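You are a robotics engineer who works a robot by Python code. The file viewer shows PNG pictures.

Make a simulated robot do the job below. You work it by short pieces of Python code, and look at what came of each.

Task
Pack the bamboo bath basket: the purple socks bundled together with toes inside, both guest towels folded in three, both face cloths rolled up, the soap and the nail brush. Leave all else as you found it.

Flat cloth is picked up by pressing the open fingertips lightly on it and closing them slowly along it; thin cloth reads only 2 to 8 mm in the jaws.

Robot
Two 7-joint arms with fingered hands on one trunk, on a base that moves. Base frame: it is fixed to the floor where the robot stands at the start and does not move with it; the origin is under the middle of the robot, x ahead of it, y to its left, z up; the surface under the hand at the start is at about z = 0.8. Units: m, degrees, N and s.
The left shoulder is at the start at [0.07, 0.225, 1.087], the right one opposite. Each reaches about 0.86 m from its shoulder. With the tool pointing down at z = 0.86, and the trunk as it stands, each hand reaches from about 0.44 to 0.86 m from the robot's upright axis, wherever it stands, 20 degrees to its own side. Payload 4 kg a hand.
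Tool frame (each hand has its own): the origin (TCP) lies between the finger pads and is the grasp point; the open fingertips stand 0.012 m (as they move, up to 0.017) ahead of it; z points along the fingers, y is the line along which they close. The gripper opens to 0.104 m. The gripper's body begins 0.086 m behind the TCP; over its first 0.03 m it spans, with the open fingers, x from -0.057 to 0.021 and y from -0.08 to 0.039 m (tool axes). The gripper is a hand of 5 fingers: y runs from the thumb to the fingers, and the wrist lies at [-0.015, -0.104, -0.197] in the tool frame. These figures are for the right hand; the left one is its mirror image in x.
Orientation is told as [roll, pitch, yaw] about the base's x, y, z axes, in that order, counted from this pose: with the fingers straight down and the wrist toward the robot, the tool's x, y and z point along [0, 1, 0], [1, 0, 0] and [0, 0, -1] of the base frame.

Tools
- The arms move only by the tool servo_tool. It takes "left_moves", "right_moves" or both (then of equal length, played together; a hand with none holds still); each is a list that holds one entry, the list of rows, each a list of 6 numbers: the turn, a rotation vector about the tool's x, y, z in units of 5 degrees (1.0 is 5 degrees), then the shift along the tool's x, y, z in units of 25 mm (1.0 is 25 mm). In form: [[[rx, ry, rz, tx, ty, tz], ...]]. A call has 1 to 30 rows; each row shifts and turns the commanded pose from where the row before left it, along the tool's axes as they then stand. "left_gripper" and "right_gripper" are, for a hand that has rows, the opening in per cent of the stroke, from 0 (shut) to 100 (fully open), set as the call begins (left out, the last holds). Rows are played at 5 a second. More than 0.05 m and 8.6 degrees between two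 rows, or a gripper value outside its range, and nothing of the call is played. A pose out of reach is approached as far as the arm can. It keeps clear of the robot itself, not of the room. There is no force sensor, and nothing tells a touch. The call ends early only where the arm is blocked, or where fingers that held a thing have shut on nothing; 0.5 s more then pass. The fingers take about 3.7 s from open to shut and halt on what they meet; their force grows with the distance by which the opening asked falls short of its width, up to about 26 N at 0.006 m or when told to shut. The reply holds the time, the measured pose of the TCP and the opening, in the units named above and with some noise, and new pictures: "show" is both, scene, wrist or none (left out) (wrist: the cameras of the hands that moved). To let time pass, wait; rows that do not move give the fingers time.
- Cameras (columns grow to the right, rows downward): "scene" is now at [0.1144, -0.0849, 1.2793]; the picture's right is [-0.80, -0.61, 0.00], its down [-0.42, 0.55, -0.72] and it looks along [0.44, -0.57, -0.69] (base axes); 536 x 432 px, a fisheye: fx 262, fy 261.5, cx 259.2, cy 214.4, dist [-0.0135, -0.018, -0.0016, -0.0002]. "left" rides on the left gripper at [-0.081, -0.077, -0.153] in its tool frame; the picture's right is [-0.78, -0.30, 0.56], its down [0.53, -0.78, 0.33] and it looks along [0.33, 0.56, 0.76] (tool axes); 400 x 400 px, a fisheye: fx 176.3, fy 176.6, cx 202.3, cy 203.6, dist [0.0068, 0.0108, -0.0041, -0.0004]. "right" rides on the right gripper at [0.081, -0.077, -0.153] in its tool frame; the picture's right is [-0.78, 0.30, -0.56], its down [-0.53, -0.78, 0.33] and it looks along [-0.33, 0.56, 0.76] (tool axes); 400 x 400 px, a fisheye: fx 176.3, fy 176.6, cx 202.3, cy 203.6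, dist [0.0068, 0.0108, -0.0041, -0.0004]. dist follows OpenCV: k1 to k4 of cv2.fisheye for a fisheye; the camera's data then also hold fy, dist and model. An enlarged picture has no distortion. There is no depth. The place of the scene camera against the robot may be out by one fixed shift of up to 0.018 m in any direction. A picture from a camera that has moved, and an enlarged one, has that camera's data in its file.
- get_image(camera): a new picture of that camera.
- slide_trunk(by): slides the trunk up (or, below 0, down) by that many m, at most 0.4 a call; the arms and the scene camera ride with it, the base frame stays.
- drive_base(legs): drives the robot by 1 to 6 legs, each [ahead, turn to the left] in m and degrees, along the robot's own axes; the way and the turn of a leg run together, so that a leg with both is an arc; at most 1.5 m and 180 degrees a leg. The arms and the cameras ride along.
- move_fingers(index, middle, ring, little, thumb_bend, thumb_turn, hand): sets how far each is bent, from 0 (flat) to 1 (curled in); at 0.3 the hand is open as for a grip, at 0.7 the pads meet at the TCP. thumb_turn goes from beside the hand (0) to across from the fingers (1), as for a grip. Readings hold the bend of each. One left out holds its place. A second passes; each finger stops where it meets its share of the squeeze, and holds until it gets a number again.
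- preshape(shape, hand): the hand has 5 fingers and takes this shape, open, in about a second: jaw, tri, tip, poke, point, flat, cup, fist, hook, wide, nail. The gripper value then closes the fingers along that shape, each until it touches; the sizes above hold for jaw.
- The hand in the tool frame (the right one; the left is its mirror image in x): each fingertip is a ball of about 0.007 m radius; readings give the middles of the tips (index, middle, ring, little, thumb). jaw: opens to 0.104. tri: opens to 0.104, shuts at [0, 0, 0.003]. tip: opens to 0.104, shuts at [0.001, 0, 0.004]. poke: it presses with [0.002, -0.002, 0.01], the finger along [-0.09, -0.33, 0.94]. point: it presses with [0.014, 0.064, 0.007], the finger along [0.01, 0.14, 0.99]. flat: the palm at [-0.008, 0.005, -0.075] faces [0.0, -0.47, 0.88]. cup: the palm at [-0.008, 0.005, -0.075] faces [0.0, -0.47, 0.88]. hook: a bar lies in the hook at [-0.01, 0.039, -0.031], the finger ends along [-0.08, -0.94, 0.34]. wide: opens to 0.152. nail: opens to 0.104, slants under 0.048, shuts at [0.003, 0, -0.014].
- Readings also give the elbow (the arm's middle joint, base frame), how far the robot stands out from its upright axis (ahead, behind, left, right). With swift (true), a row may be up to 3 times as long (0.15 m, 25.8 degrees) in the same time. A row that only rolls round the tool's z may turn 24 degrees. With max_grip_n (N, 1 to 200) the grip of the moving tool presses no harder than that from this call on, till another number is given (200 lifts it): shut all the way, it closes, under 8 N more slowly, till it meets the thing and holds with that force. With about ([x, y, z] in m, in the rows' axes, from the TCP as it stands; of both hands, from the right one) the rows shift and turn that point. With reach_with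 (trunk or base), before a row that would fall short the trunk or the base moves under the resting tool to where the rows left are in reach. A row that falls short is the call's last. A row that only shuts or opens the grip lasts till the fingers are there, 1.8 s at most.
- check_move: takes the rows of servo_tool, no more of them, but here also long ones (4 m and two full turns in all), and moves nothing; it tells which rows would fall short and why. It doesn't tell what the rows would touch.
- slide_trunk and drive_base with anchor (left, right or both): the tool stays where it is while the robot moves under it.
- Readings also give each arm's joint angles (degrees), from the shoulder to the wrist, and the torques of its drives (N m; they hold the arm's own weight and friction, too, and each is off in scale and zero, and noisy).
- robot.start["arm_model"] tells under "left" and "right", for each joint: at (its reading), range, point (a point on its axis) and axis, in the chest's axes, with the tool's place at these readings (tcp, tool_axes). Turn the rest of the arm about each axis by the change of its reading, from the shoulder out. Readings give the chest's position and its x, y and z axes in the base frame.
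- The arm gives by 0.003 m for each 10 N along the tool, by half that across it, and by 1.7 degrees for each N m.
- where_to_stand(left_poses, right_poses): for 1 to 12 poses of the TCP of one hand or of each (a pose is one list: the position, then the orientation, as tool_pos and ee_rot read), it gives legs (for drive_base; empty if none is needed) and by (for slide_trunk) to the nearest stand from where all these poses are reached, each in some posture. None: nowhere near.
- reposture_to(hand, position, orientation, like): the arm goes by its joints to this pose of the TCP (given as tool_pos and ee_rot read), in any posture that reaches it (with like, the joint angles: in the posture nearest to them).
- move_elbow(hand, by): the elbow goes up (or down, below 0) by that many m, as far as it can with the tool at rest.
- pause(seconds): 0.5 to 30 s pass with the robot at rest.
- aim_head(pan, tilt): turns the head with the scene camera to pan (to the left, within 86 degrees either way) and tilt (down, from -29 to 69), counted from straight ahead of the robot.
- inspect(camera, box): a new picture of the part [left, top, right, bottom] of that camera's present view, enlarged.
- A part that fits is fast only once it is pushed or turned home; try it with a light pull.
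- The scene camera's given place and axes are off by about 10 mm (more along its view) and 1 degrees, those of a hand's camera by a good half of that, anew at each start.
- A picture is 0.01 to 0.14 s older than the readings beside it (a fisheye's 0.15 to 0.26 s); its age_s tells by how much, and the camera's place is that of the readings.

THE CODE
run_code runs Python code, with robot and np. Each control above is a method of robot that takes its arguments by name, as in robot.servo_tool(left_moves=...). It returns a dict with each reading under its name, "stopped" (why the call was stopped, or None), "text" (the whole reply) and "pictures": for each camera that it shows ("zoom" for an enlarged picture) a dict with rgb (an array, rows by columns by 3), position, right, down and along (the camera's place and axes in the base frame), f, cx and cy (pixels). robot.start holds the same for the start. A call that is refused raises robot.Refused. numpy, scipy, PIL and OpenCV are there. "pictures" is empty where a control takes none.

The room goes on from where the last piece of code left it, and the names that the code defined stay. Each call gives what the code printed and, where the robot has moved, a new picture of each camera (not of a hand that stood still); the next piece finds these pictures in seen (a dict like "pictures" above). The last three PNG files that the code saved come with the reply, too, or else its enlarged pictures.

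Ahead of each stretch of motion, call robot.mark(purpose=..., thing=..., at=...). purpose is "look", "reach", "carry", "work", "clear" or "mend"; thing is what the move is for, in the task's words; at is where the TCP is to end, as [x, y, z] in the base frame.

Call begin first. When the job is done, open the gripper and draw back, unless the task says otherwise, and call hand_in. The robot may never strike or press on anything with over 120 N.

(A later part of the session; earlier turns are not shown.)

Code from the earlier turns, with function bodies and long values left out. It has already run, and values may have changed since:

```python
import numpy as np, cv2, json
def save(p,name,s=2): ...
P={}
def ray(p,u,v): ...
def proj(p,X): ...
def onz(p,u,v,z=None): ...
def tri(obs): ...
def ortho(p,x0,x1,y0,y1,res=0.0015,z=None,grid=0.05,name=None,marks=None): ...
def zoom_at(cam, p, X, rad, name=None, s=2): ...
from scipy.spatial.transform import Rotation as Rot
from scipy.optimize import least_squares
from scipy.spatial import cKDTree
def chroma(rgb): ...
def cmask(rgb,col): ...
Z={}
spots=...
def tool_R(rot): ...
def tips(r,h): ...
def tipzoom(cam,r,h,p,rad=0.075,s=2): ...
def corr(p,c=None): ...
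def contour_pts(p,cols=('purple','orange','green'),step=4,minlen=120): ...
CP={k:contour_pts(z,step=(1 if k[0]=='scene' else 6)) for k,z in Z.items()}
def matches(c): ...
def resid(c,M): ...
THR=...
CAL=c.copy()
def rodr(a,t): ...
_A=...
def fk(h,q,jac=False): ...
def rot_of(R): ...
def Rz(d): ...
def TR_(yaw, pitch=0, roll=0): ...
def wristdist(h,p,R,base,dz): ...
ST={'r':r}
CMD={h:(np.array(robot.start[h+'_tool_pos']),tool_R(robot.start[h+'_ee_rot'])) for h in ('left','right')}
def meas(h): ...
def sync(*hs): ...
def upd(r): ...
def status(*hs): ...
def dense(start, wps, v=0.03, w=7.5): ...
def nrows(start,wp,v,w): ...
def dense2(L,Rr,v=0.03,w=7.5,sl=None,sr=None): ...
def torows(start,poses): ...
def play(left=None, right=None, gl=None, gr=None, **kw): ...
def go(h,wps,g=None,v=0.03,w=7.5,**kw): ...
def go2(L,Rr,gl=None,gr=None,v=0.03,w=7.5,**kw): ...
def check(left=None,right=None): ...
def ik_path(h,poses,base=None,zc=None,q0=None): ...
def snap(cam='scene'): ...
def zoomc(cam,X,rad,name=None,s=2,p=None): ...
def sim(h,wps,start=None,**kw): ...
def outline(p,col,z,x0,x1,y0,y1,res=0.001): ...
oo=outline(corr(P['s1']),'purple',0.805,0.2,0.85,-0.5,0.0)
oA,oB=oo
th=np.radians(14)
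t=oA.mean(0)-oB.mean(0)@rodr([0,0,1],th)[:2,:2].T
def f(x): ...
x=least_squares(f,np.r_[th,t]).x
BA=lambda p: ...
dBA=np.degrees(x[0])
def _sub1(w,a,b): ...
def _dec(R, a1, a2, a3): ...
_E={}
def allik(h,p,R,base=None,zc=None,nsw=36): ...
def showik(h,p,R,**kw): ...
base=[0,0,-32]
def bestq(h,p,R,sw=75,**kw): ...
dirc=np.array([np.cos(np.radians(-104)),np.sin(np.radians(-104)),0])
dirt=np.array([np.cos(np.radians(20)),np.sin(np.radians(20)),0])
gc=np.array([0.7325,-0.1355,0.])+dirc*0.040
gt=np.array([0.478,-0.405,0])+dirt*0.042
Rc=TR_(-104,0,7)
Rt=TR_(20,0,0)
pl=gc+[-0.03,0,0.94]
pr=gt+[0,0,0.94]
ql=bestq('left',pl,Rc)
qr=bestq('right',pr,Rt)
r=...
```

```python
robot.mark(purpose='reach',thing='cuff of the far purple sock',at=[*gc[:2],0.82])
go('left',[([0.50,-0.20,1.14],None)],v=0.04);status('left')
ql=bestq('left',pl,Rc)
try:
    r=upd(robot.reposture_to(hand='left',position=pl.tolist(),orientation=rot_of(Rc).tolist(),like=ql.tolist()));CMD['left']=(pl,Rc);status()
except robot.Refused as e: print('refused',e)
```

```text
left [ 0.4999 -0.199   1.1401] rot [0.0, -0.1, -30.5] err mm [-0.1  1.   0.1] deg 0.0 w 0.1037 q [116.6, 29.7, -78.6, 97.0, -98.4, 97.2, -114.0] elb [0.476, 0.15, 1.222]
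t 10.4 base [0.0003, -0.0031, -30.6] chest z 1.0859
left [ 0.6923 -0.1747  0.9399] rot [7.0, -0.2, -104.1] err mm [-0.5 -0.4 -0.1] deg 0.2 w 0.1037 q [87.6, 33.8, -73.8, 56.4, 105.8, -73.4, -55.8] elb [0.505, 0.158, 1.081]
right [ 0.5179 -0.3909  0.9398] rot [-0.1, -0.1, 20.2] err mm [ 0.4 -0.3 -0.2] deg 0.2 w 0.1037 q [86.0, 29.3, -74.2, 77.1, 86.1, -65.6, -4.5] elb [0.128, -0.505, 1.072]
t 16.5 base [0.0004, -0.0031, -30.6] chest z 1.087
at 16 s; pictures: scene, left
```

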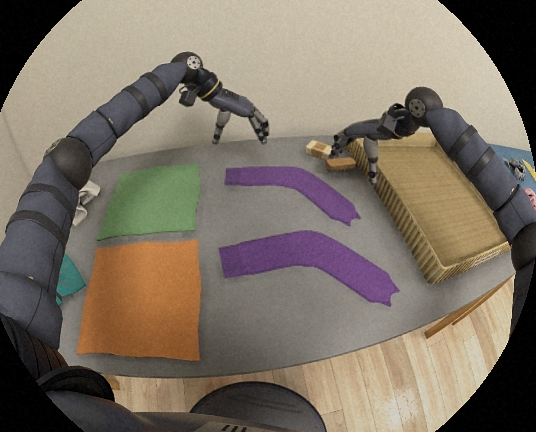

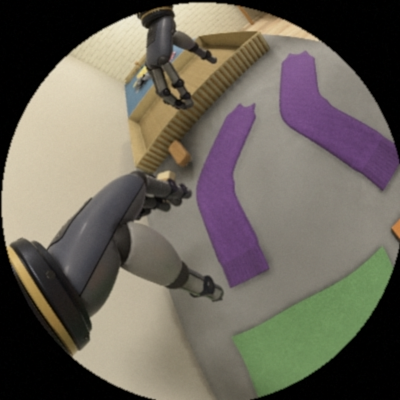

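```python
robot.mark(purpose='reach',thing='far purple sock',at=[*gc[:2],0.82])
up=lambda p,z:np.array([p[0],p[1],z])
go2([(up(gc,0.86),Rc,6),(up(gc,0.835),Rc,4)],[(up(gt,0.86),Rt,6),(up(gt,0.835),Rt,4)],gl=0.052,gr=0.052);status()
r=ST['r']
for h in ('left','right'): print(r[h+'_fingertips'],r[h+'_bend'],r[h+'_joint torques']);print(tips(r,h))
ps=snap('scene');pl_=snap('left');pr_=snap('right')
zl_=zoomc('left',up(gc,0.81),0.07,'a',p=pl_);zr_=zoomc('right',up(gt,0.81),0.07,'b',p=pr_)
for nm,zz,g in (('L',zl_,gc),('R',zr_,gt)):
    q=contour_pts(zz,('purple',))['purple'];res=[]
    for z in np.arange(0.796,0.816,0.002):
        A=onz(zz,q[:,0],q[:,1],z)[:,:2];d=cKDTree(oB).query(A)[0];res.append(np.round(np.median(d)*1000,1))
    print(nm,res)
```

```text
left [ 0.7234 -0.1742  0.8351] rot [7.0, -0.2, -104.0] err mm [0.6 0.1 0.1] deg 0.2 w 0.0507 q [79.3, 28.3, -74.1, 42.1, 107.0, -67.9, -69.5] elb [0.5, 0.128, 1.037]
right [ 0.5174 -0.3905  0.8349] rot [0.0, -0.1, 20.2] err mm [-0.1  0.1 -0.1] deg 0.2 w 0.0515 q [75.7, 29.6, -76.3, 77.2, 80.1, -56.6, -6.2] elb [0.12, -0.502, 1.018]
t 18.9 base [0.0004, -0.0031, -30.6] chest z 1.0869
[[-0.006, 0.0332, 0.0041], [0.0103, 0.0327, 0.0031], [0.0259, 0.0341, -0.0005], [0.0422, 0.0347, -0.0122], [0.0004, -0.0347, 0.0034]] [0.5, 0.5, 0.5, 0.5, 0.51, 1.0] [22.81, -0.06, 5.17, 0.66, 0.35, 0.67, -0.17]
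[[ 0.7101 -0.2051  0.8304]
 [ 0.7258 -0.2085  0.8334]
 [ 0.74   -0.2135  0.8389]
 [ 0.7542 -0.2176  0.8525]
 [ 0.7326 -0.1407  0.8317]]
[[0.0063, 0.0329, 0.0037], [-0.0112, 0.0335, 0.0047], [-0.0274, 0.0336, -0.0005], [-0.0431, 0.0345, -0.0115], [0.0002, -0.0342, 0.0029]] [0.5, 0.5, 0.5, 0.5, 0.51, 1.0] [14.57, 0.86, 4.86, 1.47, 0.11, 0.6, 0.06]
[[ 0.5461 -0.3732  0.8313]
 [ 0.5527 -0.3894  0.8303]
 [ 0.5584 -0.4046  0.8355]
 [ 0.5646 -0.419   0.8465]
 [ 0.4852 -0.4021  0.8319]]
L [np.float64(2.7), np.float64(2.8), np.float64(2.7), np.float64(3.3), np.float64(4.2), np.float64(4.9), np.float64(5.8), np.float64(6.8), np.float64(7.7), np.float64(8.6)]
R [np.float64(3.5), np.float64(3.8), np.float64(4.3), np.float64(4.7), np.float64(5.1), np.float64(5.7), np.float64(6.4), np.float64(7.2), np.float64(8.3), np.float64(9.2)]
at 19 s; pictures: scene, right, left, a.png, b.png
```

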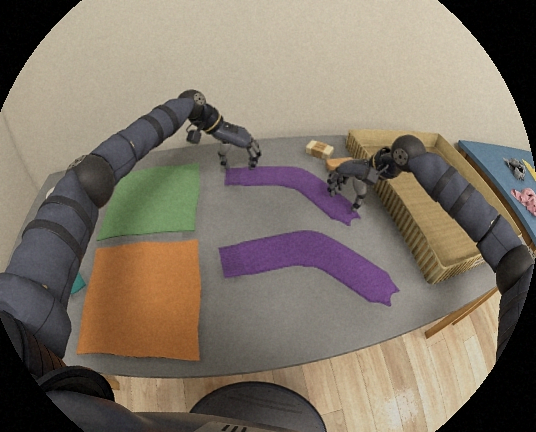

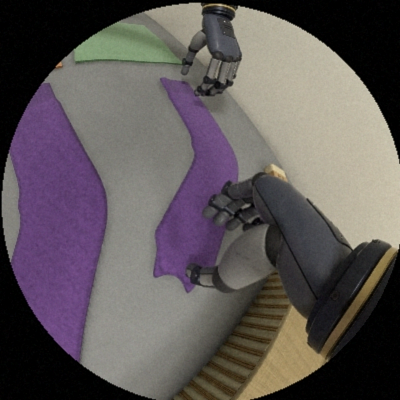

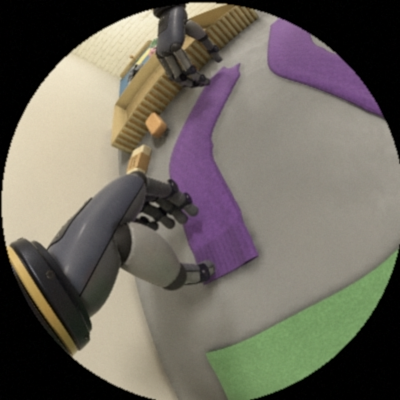

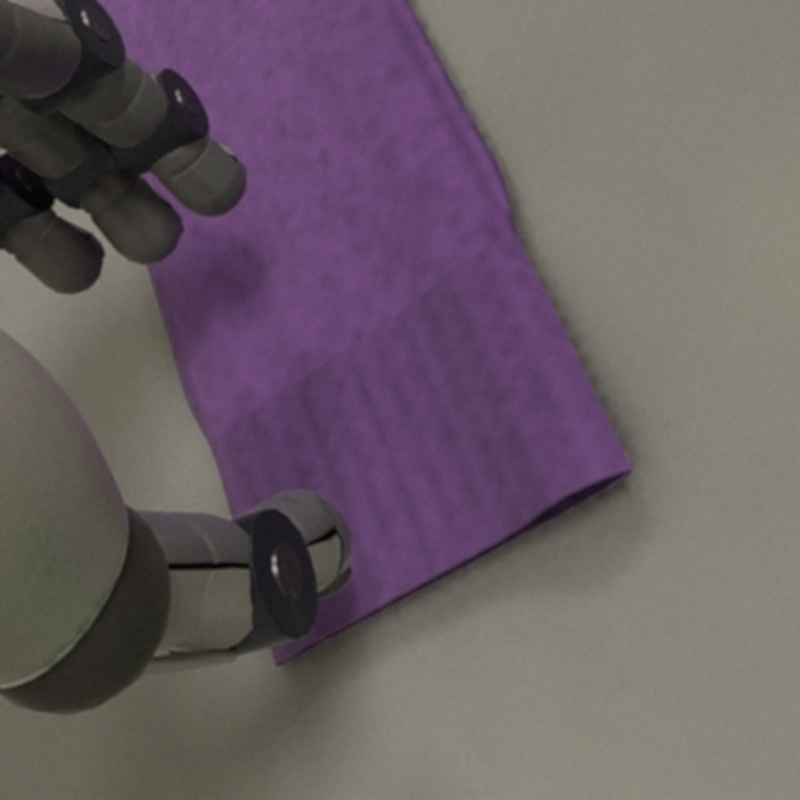

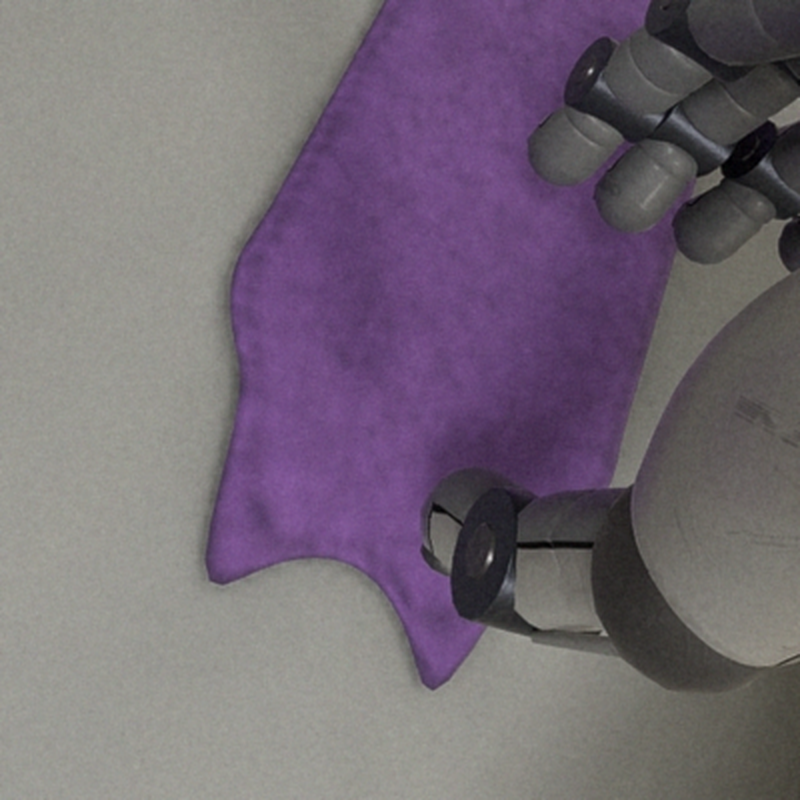

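```python
Z2={}
for cam,p,names in (('scene',ps,list(spots)),('left',pl_,['Bcuff','Bheel','Btoe','Acuff','Aheel','OG','Gf']),('right',pr_,['Btoe','Bheel','Bcuff','Atoe','Aheel','Acuff'])):
    for nm in names:
        X=np.array(spots[nm]);X[2]=0.803;uv=proj(p,X)
        if np.hypot(uv[0]-p['cx'],uv[1]-p['cy'])<(255 if cam=='scene' else 180):
            try:
                z=zoom_at(cam,p,X,0.06);z['heading']=p['heading'];Z2[cam,nm]=z
            except Exception as e: print(cam,nm,e)
CP2={k:contour_pts(z,step=5) for k,z in Z2.items()}
def corr2(p,c):
    q=corr(p,c);Rb=rodr([0,0,1],c[24]);q['position']=Rb@q['position']+[c[22],c[23],0]
    for k in ('right','down','along'): q[k]=Rb@q[k]
    return q
def matches2(c):
    M=[]
    for (cam,nm),z in Z2.items():
        zs=Z['scene',nm]
        for col,q in CP2[cam,nm].items():
            if col not in CP['scene',nm]: continue
            qs=CP['scene',nm][col]
            if len(qs)<20 or len(q)<3: continue
            A=onz(corr2(z,c),q[:,0],q[:,1],c[21])[:,:2];B=onz(corr(zs,c),qs[:,0],qs[:,1],c[21])[:,:2]
            d,j=cKDTree(B).query(A);ja=np.clip(j-8,0,len(B)-1);jb=np.clip(j+8,0,len(B)-1)
            t=B[jb]-B[ja];ln=np.linalg.norm(t,axis=1);n=np.stack([-t[:,1],t[:,0]],1)/np.maximum(ln,1e-9)[:,None]
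            ok=(d<THR)&(ln<0.012)&(np.linalg.norm(A-np.array(spots[nm][:2]),axis=1)<0.07)
            if ok.sum(): M.append((z,q[ok],zs,qs[j[ok]],n[ok]))
    return M
def resid2(c,M,M2):
    r=[resid(c,M),c[22:25]/[0.01,0.01,0.02]]
    for z,q,zs,qs,n in M2:
        A=onz(corr2(z,c),q[:,0],q[:,1],c[21])[:,:2];B=onz(corr(zs,c),qs[:,0],qs[:,1],c[21])[:,:2]
        r.append(((A-B)*n).sum(1)/0.004)
    return np.concatenate(r)
c=np.r_[CAL[:22],0,0,0]
for THR in (0.012,0.008,0.005,0.004,0.003):
    M=matches(c);M2=matches2(c);sol=least_squares(resid2,c,args=(M,M2),loss='soft_l1',x_scale=0.005);c=sol.x
    rr=resid2(c,M,M2);print(THR,len(rr),np.round(np.std(rr[45:])*4,2),round(c[21],4),c[22:24],np.degrees(c[24]))
print(np.round(c[:21]*1000,1));print(np.round(rr[21:45],1))
print('sd',np.round(np.sqrt(np.diag(np.linalg.inv(sol.jac.T@sol.jac)))*1000,1))
```

```text
0.012 3315 1.7 0.801 [ 0.0023 -0.0013] 0.0037287173663576954
0.008 3279 1.25 0.8004 [ 0.0024 -0.0014] 0.01772138492908395
0.005 3213 0.88 0.8002 [ 0.0021 -0.0014] 0.02736339432859873
0.004 3192 0.78 0.8001 [ 0.0019 -0.0014] 0.030373579390368728
0.003 3161 0.72 0.8001 [ 0.0019 -0.0014] 0.028026603649965662
[17.7 11.  14.3  1.1 -0.8  1.6  1.7 -6.3  0.3  1.6  7.2 15.   5.2  0.6  3.2 -1.5 -1.7 -3.1 -0.1 -2.5  1.3]
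[ 0.5 -0.6  1.5  0.8  0.3 -0.7  2.   1.1  1.1 -0.8 -0.  -0.1 -1.1  0.7  1.4  0.  -0.1  0.5 -2.9 -1.5 -3.4 -2.2 -4.3 -0.5]
sd [1.  1.  1.  1.6 3.9 4.2 1.3 1.6 5.5 1.1 1.7 1.  0.6 0.5 0.8 1.8 2.2 1.  0.8 0.6 0.7 0.5 0.5 0.5 0.7]
at 19 s; pictures: 069_zoom.png, 070_zoom.png, 071_zoom.png
```

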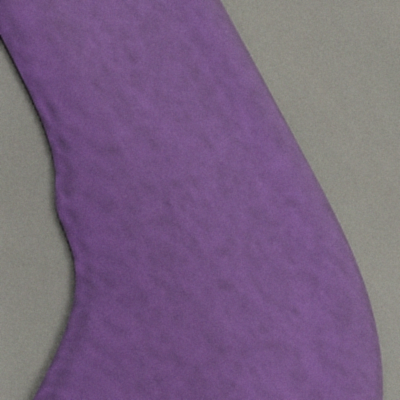

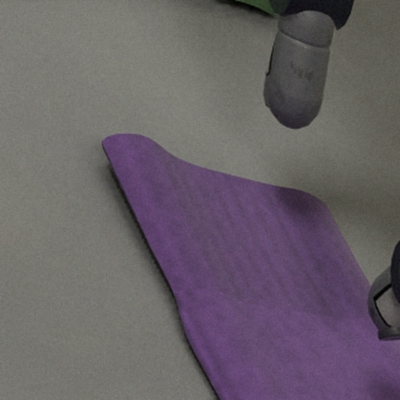

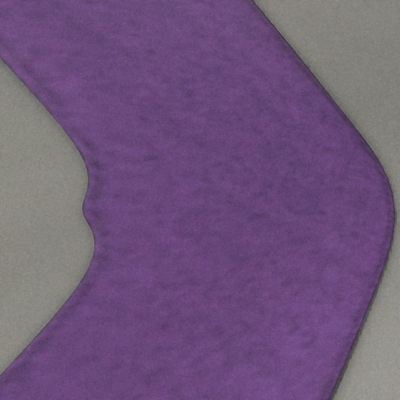

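```python
CAL=c[:22].copy();ZT=0.798
def force(h,r=None):
    r=r or ST['r'];q=np.radians(r[h+'_joint angles']);p,R,J,pts=fk(h,q,True);return J,np.array(r[h+'_joint torques'])
def dforce(h,ref):
    J,t=force(h);Jv=J[:3];F=-np.linalg.lstsq(Jv.T,t-ref,rcond=None)[0];return Rz(ST['r']['robot x, y, heading'][2])@F
robot.mark(purpose='reach',thing='far purple sock',at=[*gc[:2],0.81])
go2([(up(gc,0.820),Rc,3)],[(up(gt,0.820),Rt,3)])
ref={h:force(h)[1] for h in ('left','right')}
def rep():
    r=ST['r']
    for h in ('left','right'):
        print(h,'z',r[h+'_tool_pos'][2],'err',np.round((meas(h)[0]-CMD[h][0])*1000,1),'F',np.round(dforce(h,ref[h]),1),'tipz',np.round(tips(r,h)[[0,1,4],2]-0.007,4),'w',r[h+'_grip_width'],r[h+'_ee_rot'])
rep()
for z in (0.814,0.811,0.8085):
    go2([(up(gc,z),Rc,2)],[(up(gt,z),Rt,2)]);rep()
    if max(meas(h)[0][2]-z for h in ('left','right'))>0.0012: break
```

```text
left z 0.8203 err [0.4 0.1 0.3] F [0. 0. 0.] tipz [0.8086 0.8116 0.8099] w 0.0507 [7.0, -0.2, -104.1]
right z 0.8201 err [ 0.3 -0.3  0.1] F [0. 0. 0.] tipz [0.8094 0.8085 0.8101] w 0.0515 [-0.1, -0.1, 20.2]
left z 0.8148 err [-0.1 -0.5  0.8] F [ 0.4 -0.2  0.1] tipz [0.8031 0.8061 0.8044] w 0.0507 [7.0, -0.2, -104.1]
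right z 0.8146 err [ 0.4 -0.6  0.6] F [-0.9 -0.2  0.5] tipz [0.8039 0.803  0.8046] w 0.0515 [-0.1, -0.1, 20.2]
left z 0.8139 err [-0.2 -0.5  2.9] F [0.3 0.6 4.6] tipz [0.8023 0.8053 0.8034] w 0.0507 [7.1, -0.3, -104.0]
right z 0.8133 err [ 0.3 -0.3  2.3] F [-0.2 -0.4  2.5] tipz [0.8028 0.8018 0.8032] w 0.0515 [-0.1, -0.3, 20.2]
at 21 s; pictures: scene, right, left
```

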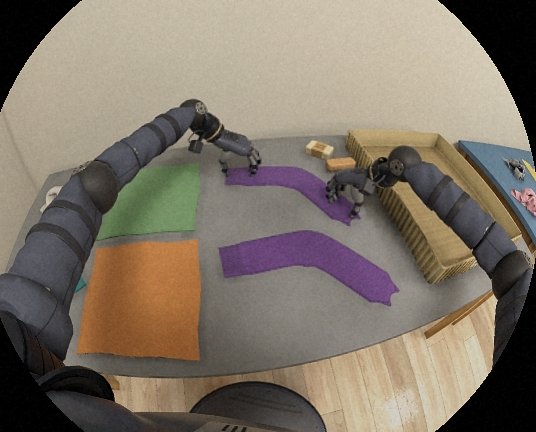

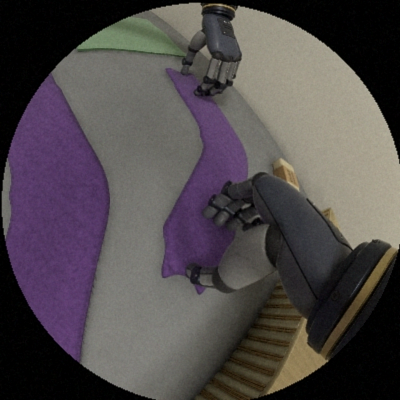

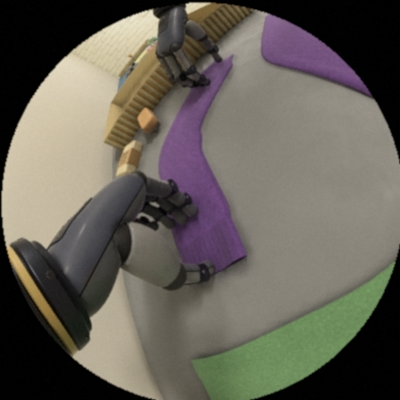

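```python
robot.mark(purpose='work',thing='far purple sock (pinch)',at=[*gc[:2],0.812])
Rc=TR_(-104,0,2)
go2([(up(gc,0.812),Rc,3),(up(gc,0.812),Rc,9)],[(up(gt,0.8115),Rt,3),(up(gt,0.8115),Rt,9)],gl=0,gr=0);rep()
r=ST['r']
for h in ('left','right'): print(r[h+'_fingertips'],r[h+'_bend'])
zl_=zoomc('left',up(gc,0.81),0.07,'a');zr_=zoomc('right',up(gt,0.81),0.07,'b')
```

```text
left z 0.815 err [-1.6 -1.1  3. ] F [ 0.6 -2.3  2.1] tipz [0.8025 0.8036 0.8041] w 0.0 [2.0, -0.3, -103.9]
right z 0.8145 err [0.2 0.6 3. ] F [0.7 0.5 2.6] tipz [0.8046 0.8041 0.8069] w 0.0 [-0.1, -0.3, 20.2]
[[-0.0077, 0.0048, 0.0053], [0.0085, 0.0039, 0.0047], [0.0265, 0.0, 0.0015], [0.0433, 0.0015, -0.0122], [0.0003, -0.0075, 0.0039]] [0.69, 0.7, 0.71, 0.72, 0.7, 1.0]
[[0.0069, 0.0002, 0.0029], [-0.0088, 0.0031, 0.0034], [-0.0284, 0.0007, -0.0001], [-0.043, 0.0022, -0.0118], [-0.0008, -0.0003, 0.0006]] [0.71, 0.71, 0.72, 0.72, 0.7, 1.0]
at 25 s; pictures: scene, right, left, a.png, b.png
```

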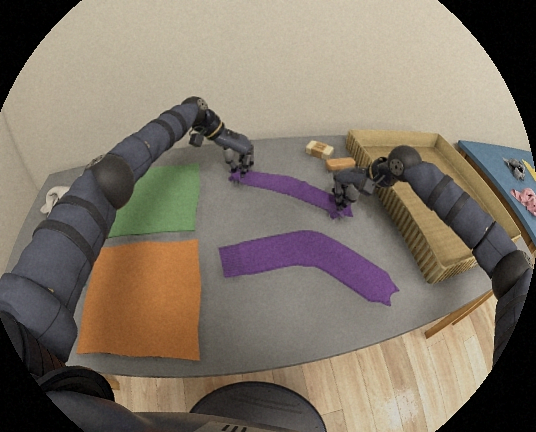

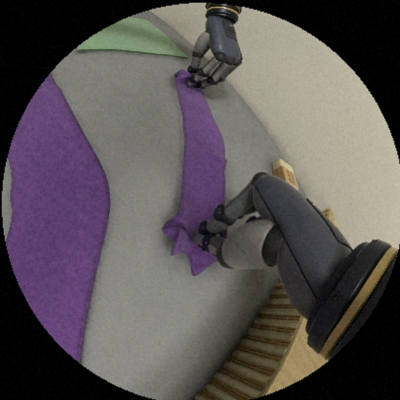

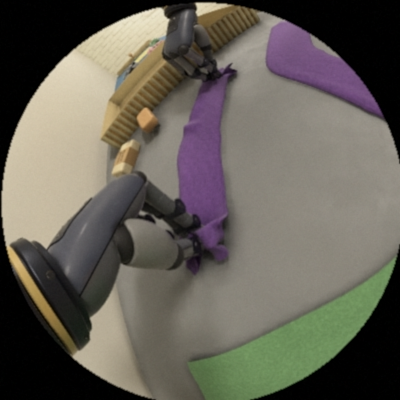

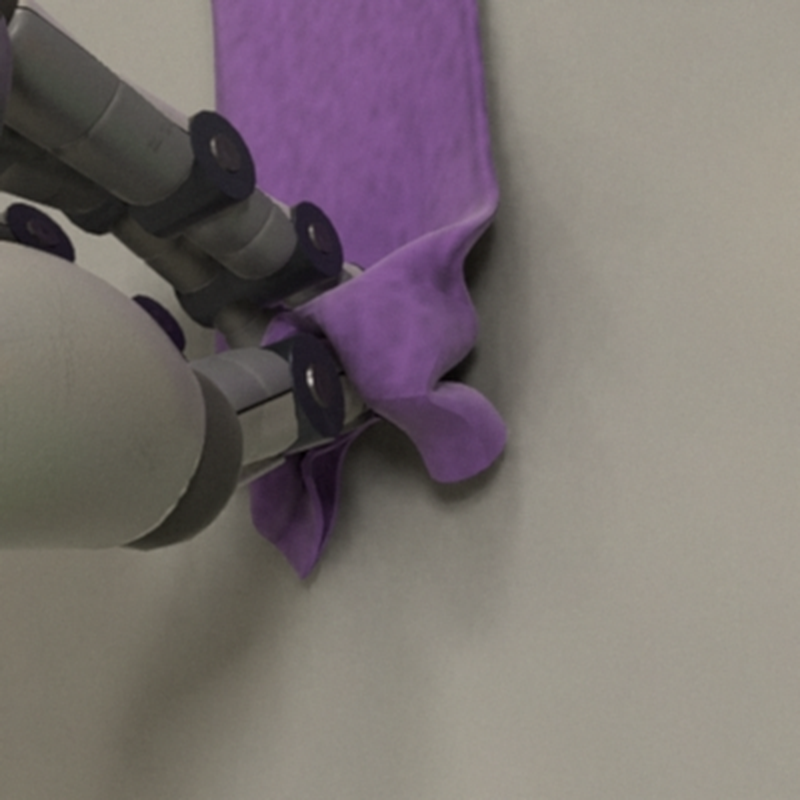

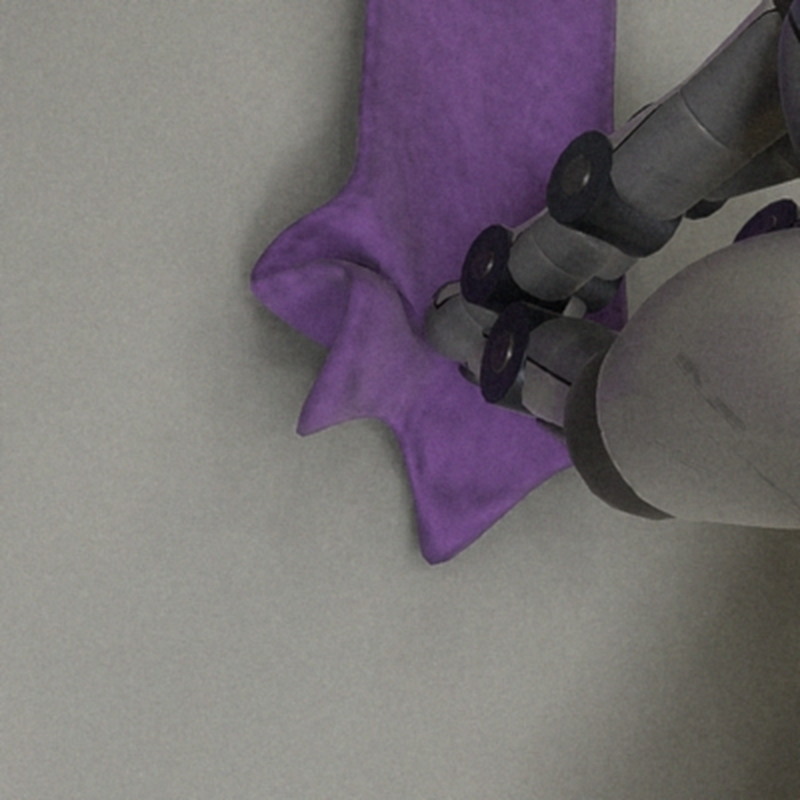

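```python
robot.mark(purpose='carry',thing='far purple sock onto the near one',at=[0.45,-0.11,0.83])
ch=(gt-gc);ch/=np.linalg.norm(ch)
go2([(up(gc+ch*0.012,0.845),Rc,5)],[(up(gt-ch*0.012,0.845),Rt,5)]);rep()
zl_=zoomc('left',up(gc,0.83),0.08,'a');zr_=zoomc('right',up(gt,0.83),0.08,'b');zs_=zoomc('scene',[0.6,-0.28,0.82],0.2,'c')
```

```text
left z 0.8448 err [-0.5  0.6 -0.2] F [ 0.7  0.1 -1.4] tipz [0.8322 0.8334 0.8346] w 0.0 [2.0, -0.1, -104.0]
right z 0.8454 err [0.3 0.3 0.4] F [0.  0.2 0. ] tipz [0.835  0.8341 0.8365] w 0.0 [-0.1, -0.1, 20.2]
at 27 s; pictures: scene, right, left, a.png, b.png, c.png
```

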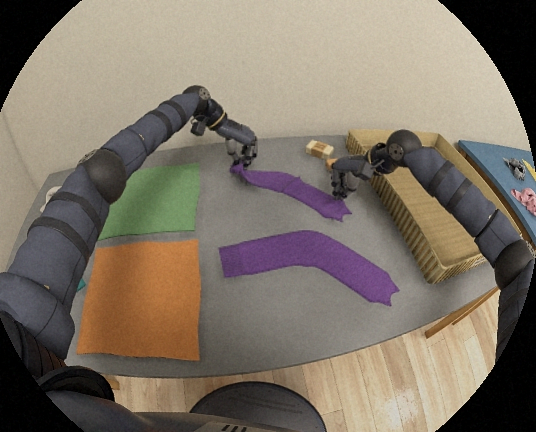

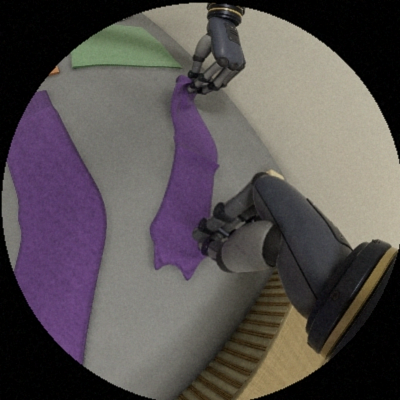

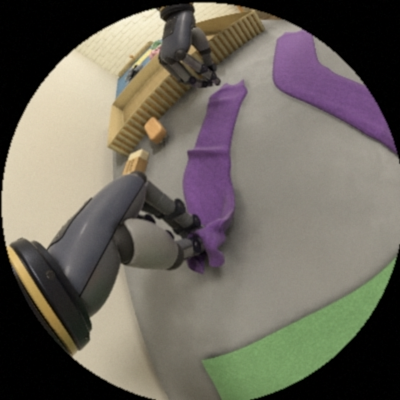

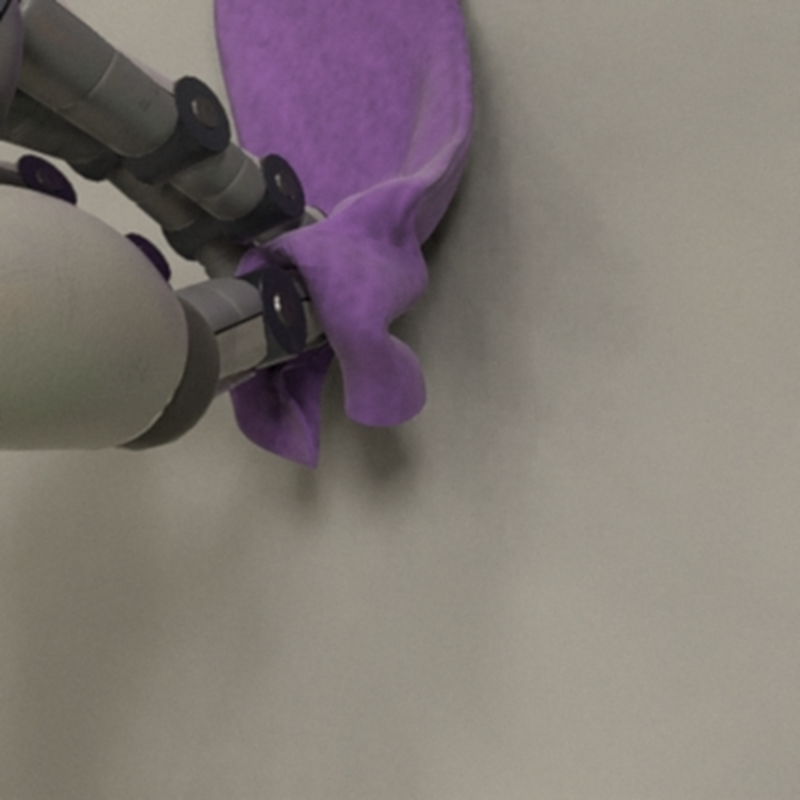

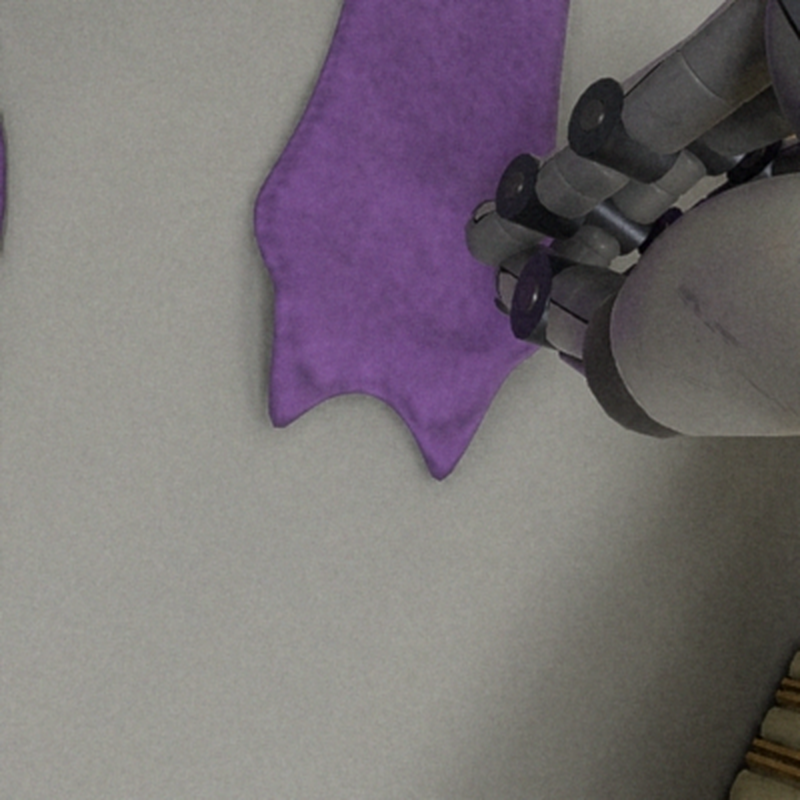

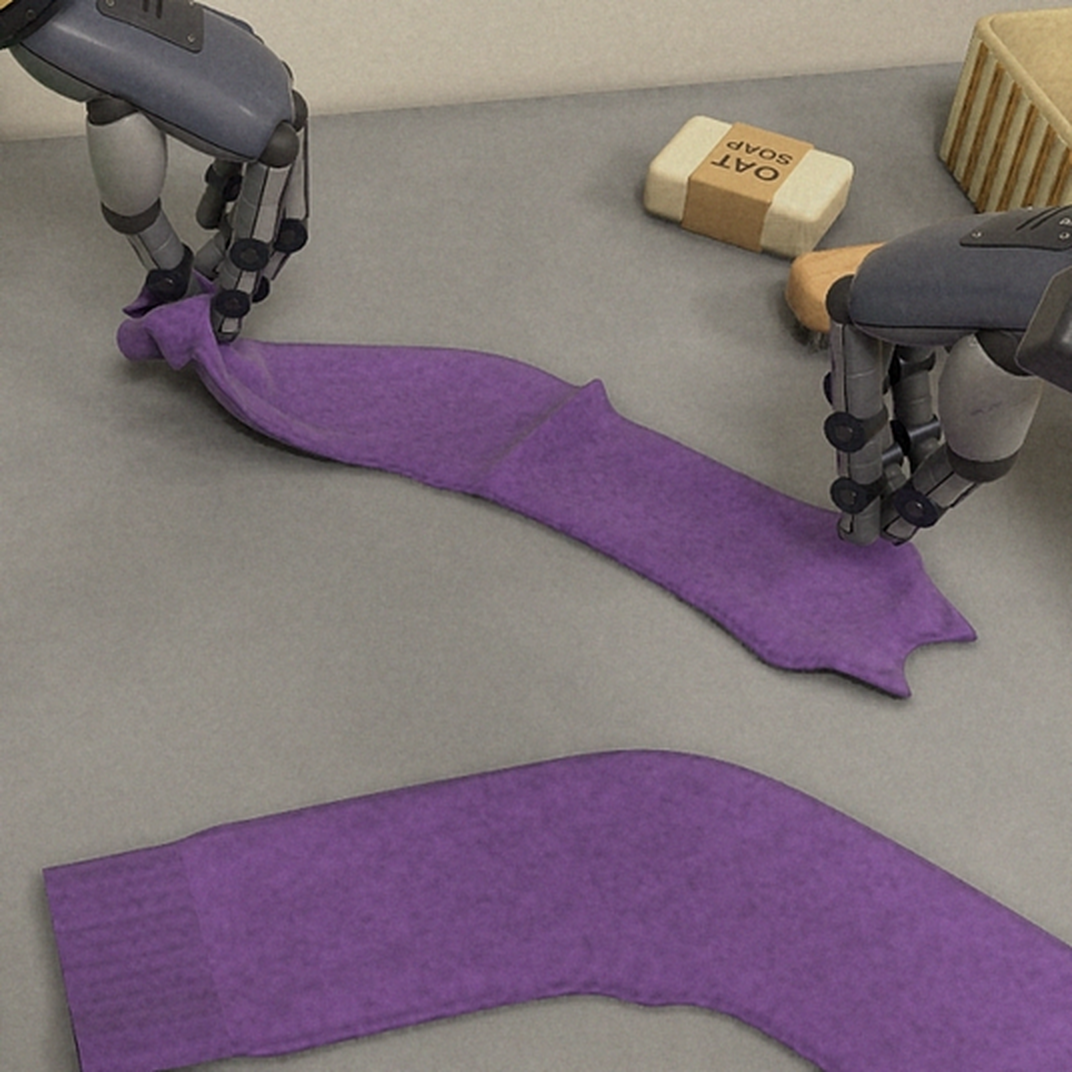

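```python
o=ortho(zr_,0.42,0.62,-0.48,-0.28,res=0.0003,z=0.802,grid=0.02,name='a')
o=ortho(zs_,0.4,0.8,-0.48,-0.08,res=0.0005,z=0.802,grid=0.05,name='b')
```

```text
at 27 s; pictures: a.png, b.png
```

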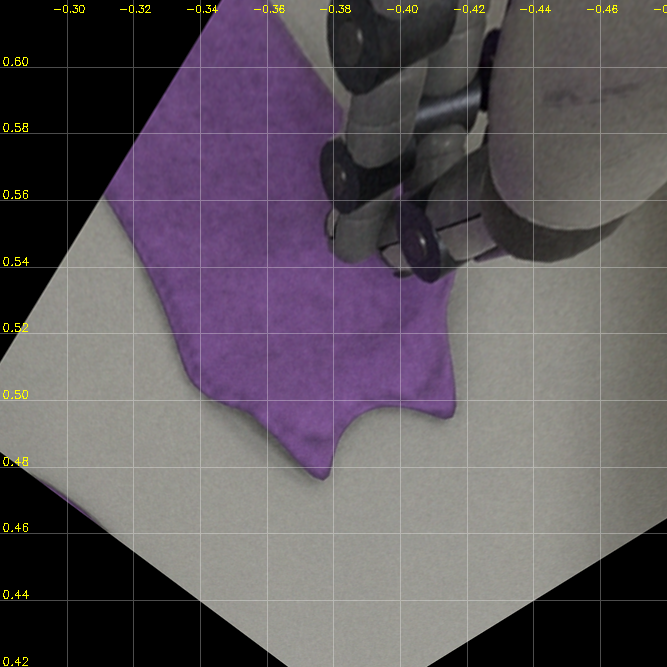

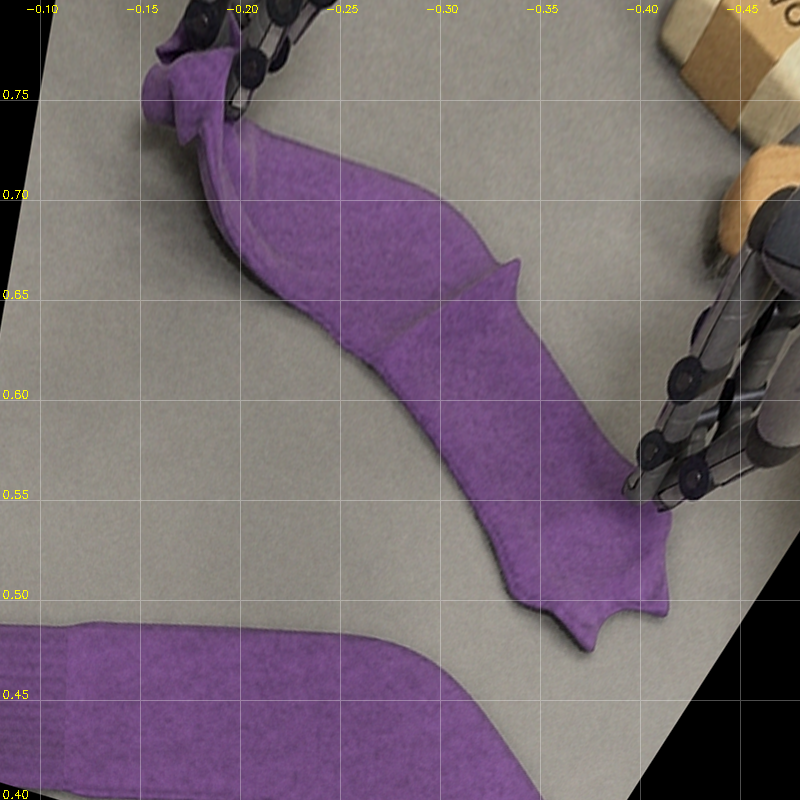

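```python
dv=lambda a:np.array([np.cos(np.radians(a)),np.sin(np.radians(a)),0])
gt=np.array([0.497,-0.391,0])+dv(29)*0.047;Rt=TR_(29,-2.5,-3)
robot.mark(purpose='mend',thing='toe of the far purple sock',at=[*gt[:2],0.81])
pL=CMD['left'][0]+ch*0.015
go2([(pL,Rc,8),(pL,Rc,3),(pL,Rc,2)],[(up(gt,0.83),Rt,8),(up(gt,0.814),Rt,3),(up(gt,0.810),Rt,2)],gr=0.054);rep()
go('right',[(up(gt,0.810),Rt,12)],g=0);rep();print(ST['r']['right_fingertips'])
zr_=zoomc('right',up(gt,0.81),0.06,'b')
```

```text
left z 0.8442 err [-0.4  0.1 -0.8] F [ 0.8 -0.1 -0.7] tipz [0.8317 0.8328 0.834 ] w 0.0 [2.0, -0.2, -104.0]
right z 0.814 err [0.1 0.8 4. ] F [-1.7 -0.2  5.2] tipz [0.8037 0.805  0.8026] w 0.0542 [-3.0, -2.3, 28.8]
left z 0.8445 err [-0.  -0.  -0.5] F [ 0.9 -0.7 -1.4] tipz [0.8319 0.8331 0.8343] w 0.0 [2.0, -0.1, -104.0]
right z 0.8138 err [0.1 0.1 3.8] F [-1.  -0.4  3.8] tipz [0.8026 0.8026 0.8031] w 0.0 [-3.2, -2.6, 28.9]
[[0.0072, 0.0023, 0.0039], [-0.0096, 0.0006, 0.0048], [-0.0275, 0.0, 0.0002], [-0.0419, 0.0014, -0.0119], [-0.0005, -0.0136, 0.0031]]
at 35 s; pictures: scene, right, left, b.png
```

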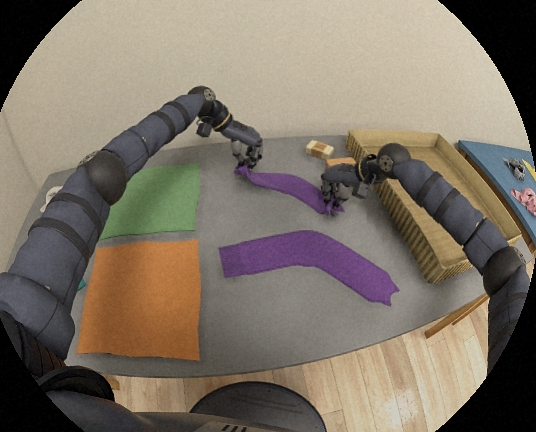

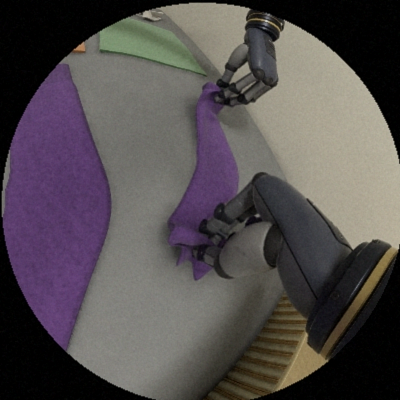

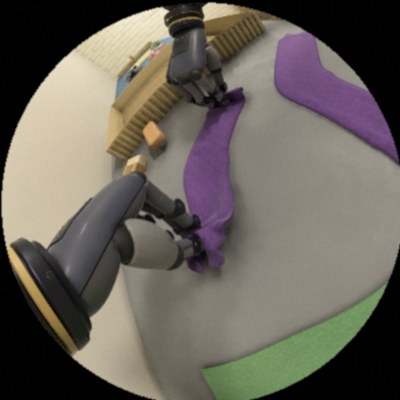

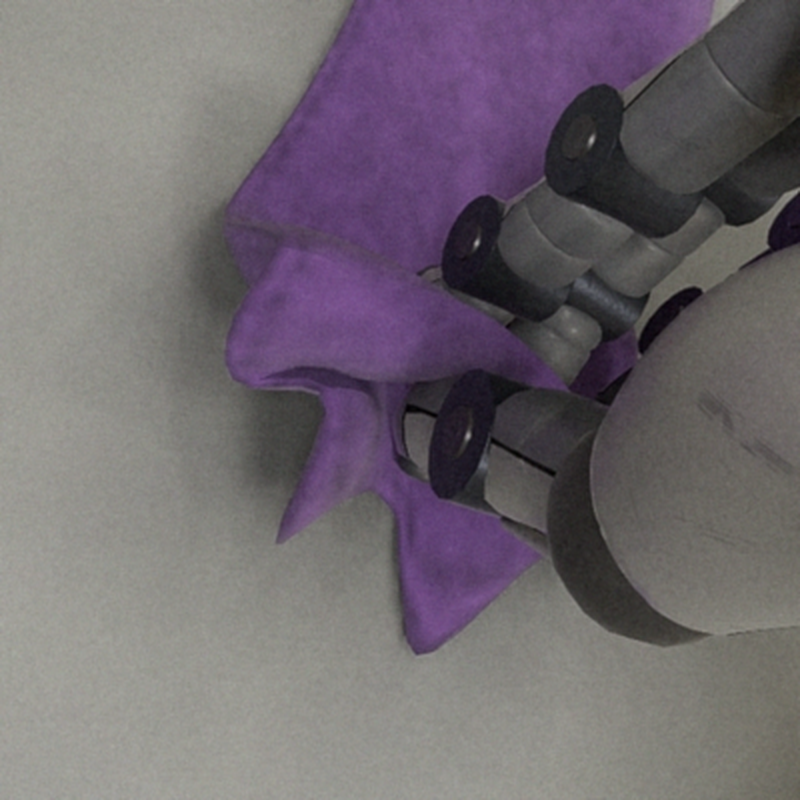

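```python
ps=corr(snap('scene'));oA=outline(ps,'purple',0.801,0.2,0.51,-0.45,0.0)[0]
print('A cuff',oA[oA[:,1]>oA[:,1].max()-0.004].mean(0),'toe',oA[oA[:,0].argmin()],oA[oA[:,1].argmin()])
tc=np.array([0.450,-0.070,0])+dv(-91)*0.068;tt=np.array([0.261,-0.389,0])+dv(33)*0.078
Rc2=TR_(-91,0,2);Rt2=TR_(33,-2.5,-3);outw=dv(-29)
print(tc,tt,np.linalg.norm(tc-tt),np.linalg.norm(CMD['left'][0][:2]-CMD['right'][0][:2]))
ortho(ps,0.2,0.55,-0.45,0.0,res=0.0006,z=0.801,name='a',marks=[tc,tt])
robot.mark(purpose='carry',thing='far purple sock onto the near one',at=[*tc[:2],0.83])
a0,b0=CMD['left'][0],CMD['right'][0]
L=[(up(a0+[-0.02,0,0],0.89),Rc),(up(a0*0.7+tc*0.3,0.915),Rc),(up(tc+outw*0.035,0.915),Rc2)]
Rr=[(up(b0+[-0.02,0,0],0.88),Rt),(up(b0*0.7+tt*0.3,0.915),Rt),(up(tt+outw*0.035,0.915),Rt2)]
check(L,Rr)
go2(L,Rr,v=0.022);status()
zs_=zoomc('scene',[0.42,-0.25,0.83],0.2,'c')
```

```text
A cuff [ 0.448  -0.0687] toe [ 0.239 -0.368] [ 0.266 -0.41 ]
[ 0.4488 -0.138   0.    ] [ 0.3264 -0.3465  0.    ] 0.24179567674898195 0.24080227045900046
every row is in reach
left fingertips at the last pose, as now bent (base frame): [[0.472, -0.16, 0.909], [0.488, -0.159, 0.91], [0.506, -0.155, 0.914], [0.522, -0.156, 0.928], [0.479, -0.148, 0.911]]
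right fingertips at the last pose, as now bent (base frame): [[0.355, -0.356, 0.911], [0.364, -0.371, 0.911], [0.372, -0.387, 0.917], [0.38, -0.398, 0.93], [0.346, -0.37, 0.912]]
left [ 0.479  -0.1553  0.9139] rot [2.0, -0.1, -90.9] err mm [-0.4 -0.3 -1.1] deg 0.1 w 0.0 q [86.7, 51.6, -81.4, 115.0, 86.7, -59.4, 3.2] elb [0.49, 0.258, 1.077]
right [ 0.3566 -0.3639  0.9161] rot [-3.1, -2.3, 32.9] err mm [-0.4 -0.4  1.1] deg 0.2 w 0.0 q [78.0, 55.0, -71.0, 115.3, 88.1, -61.7, -5.6] elb [-0.012, -0.555, 1.05]
t 38.5 base [0.0004, -0.0031, -30.6] chest z 1.0864
at 39 s; pictures: scene, right, left, a.png, c.png
```

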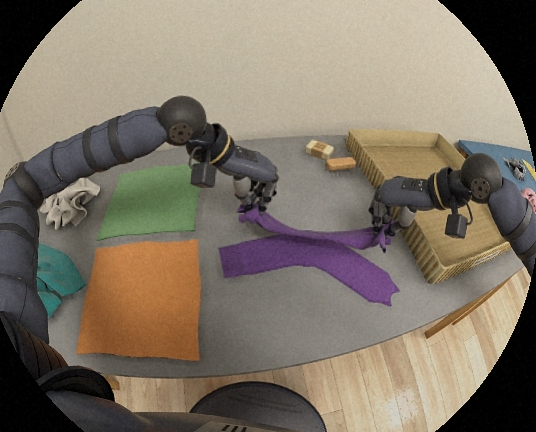

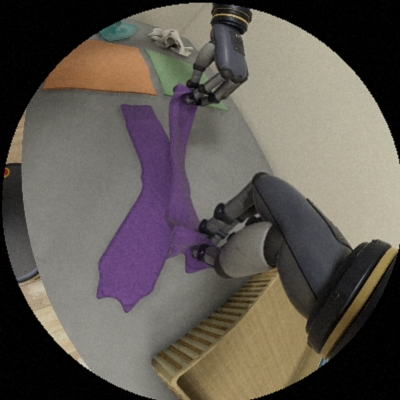

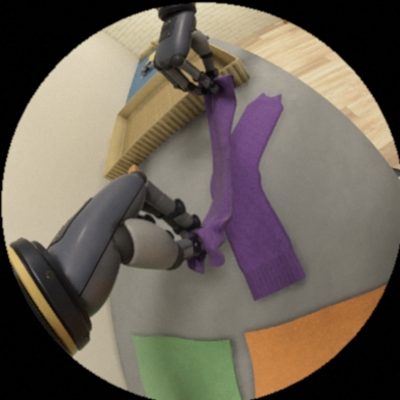

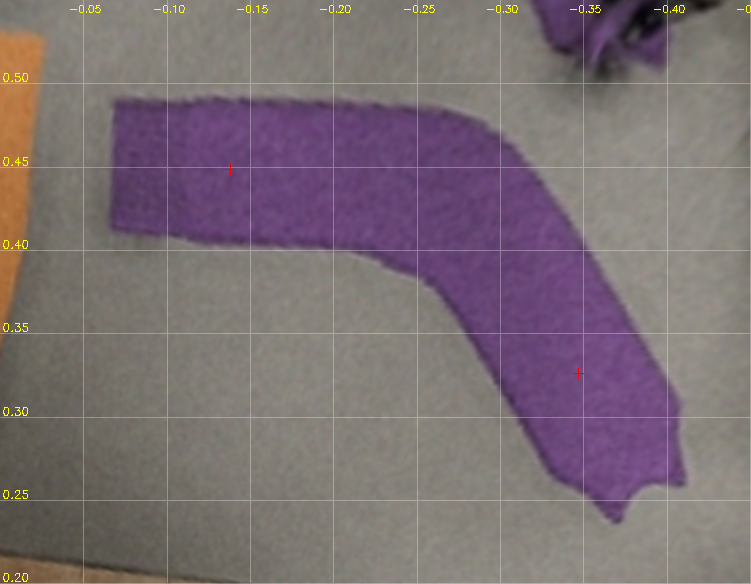

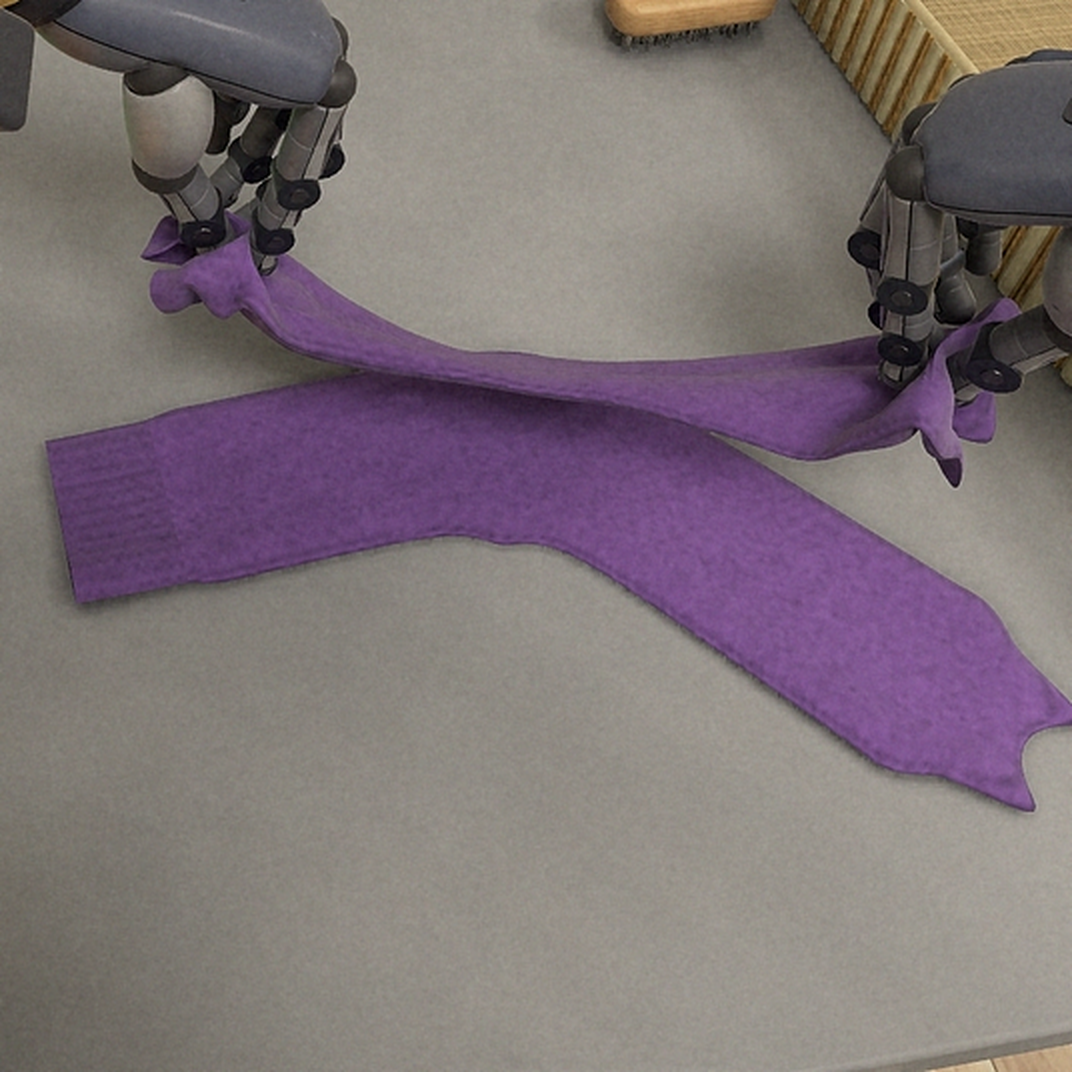

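```python
L=[(up(tc+outw*0.037,0.875),Rc2),(up(tc+outw*0.022,0.845),Rc2),(up(tc,0.826),Rc2)]
Rr=[(up(tt+outw*0.037,0.875),Rt2),(up(tt+outw*0.022,0.845),Rt2),(up(tt,0.826),Rt2)]
go2(L,Rr,v=0.012);status()
zs_=zoomc('scene',[0.40,-0.25,0.81],0.2,'c')
ortho(zs_,0.2,0.55,-0.45,0.0,res=0.0006,z=0.805,name='a',marks=oA[::25]);
```

```text
left [ 0.4484 -0.1385  0.8254] rot [2.0, -0.1, -90.9] err mm [-0.4 -0.5 -0.6] deg 0.1 w 0.0 q [76.0, 54.3, -86.0, 121.4, 72.1, -51.4, 8.6] elb [0.48, 0.276, 1.038]
right [ 0.3254 -0.3464  0.827 ] rot [-3.1, -2.3, 32.9] err mm [-1.   0.1  1. ] deg 0.2 w 0.0 q [68.0, 59.0, -77.0, 121.8, 75.9, -51.4, -2.6] elb [-0.043, -0.553, 1.021]
t 41.3 base [0.0004, -0.0031, -30.6] chest z 1.0867
at 41 s; pictures: scene, right, left, c.png, a.png
```

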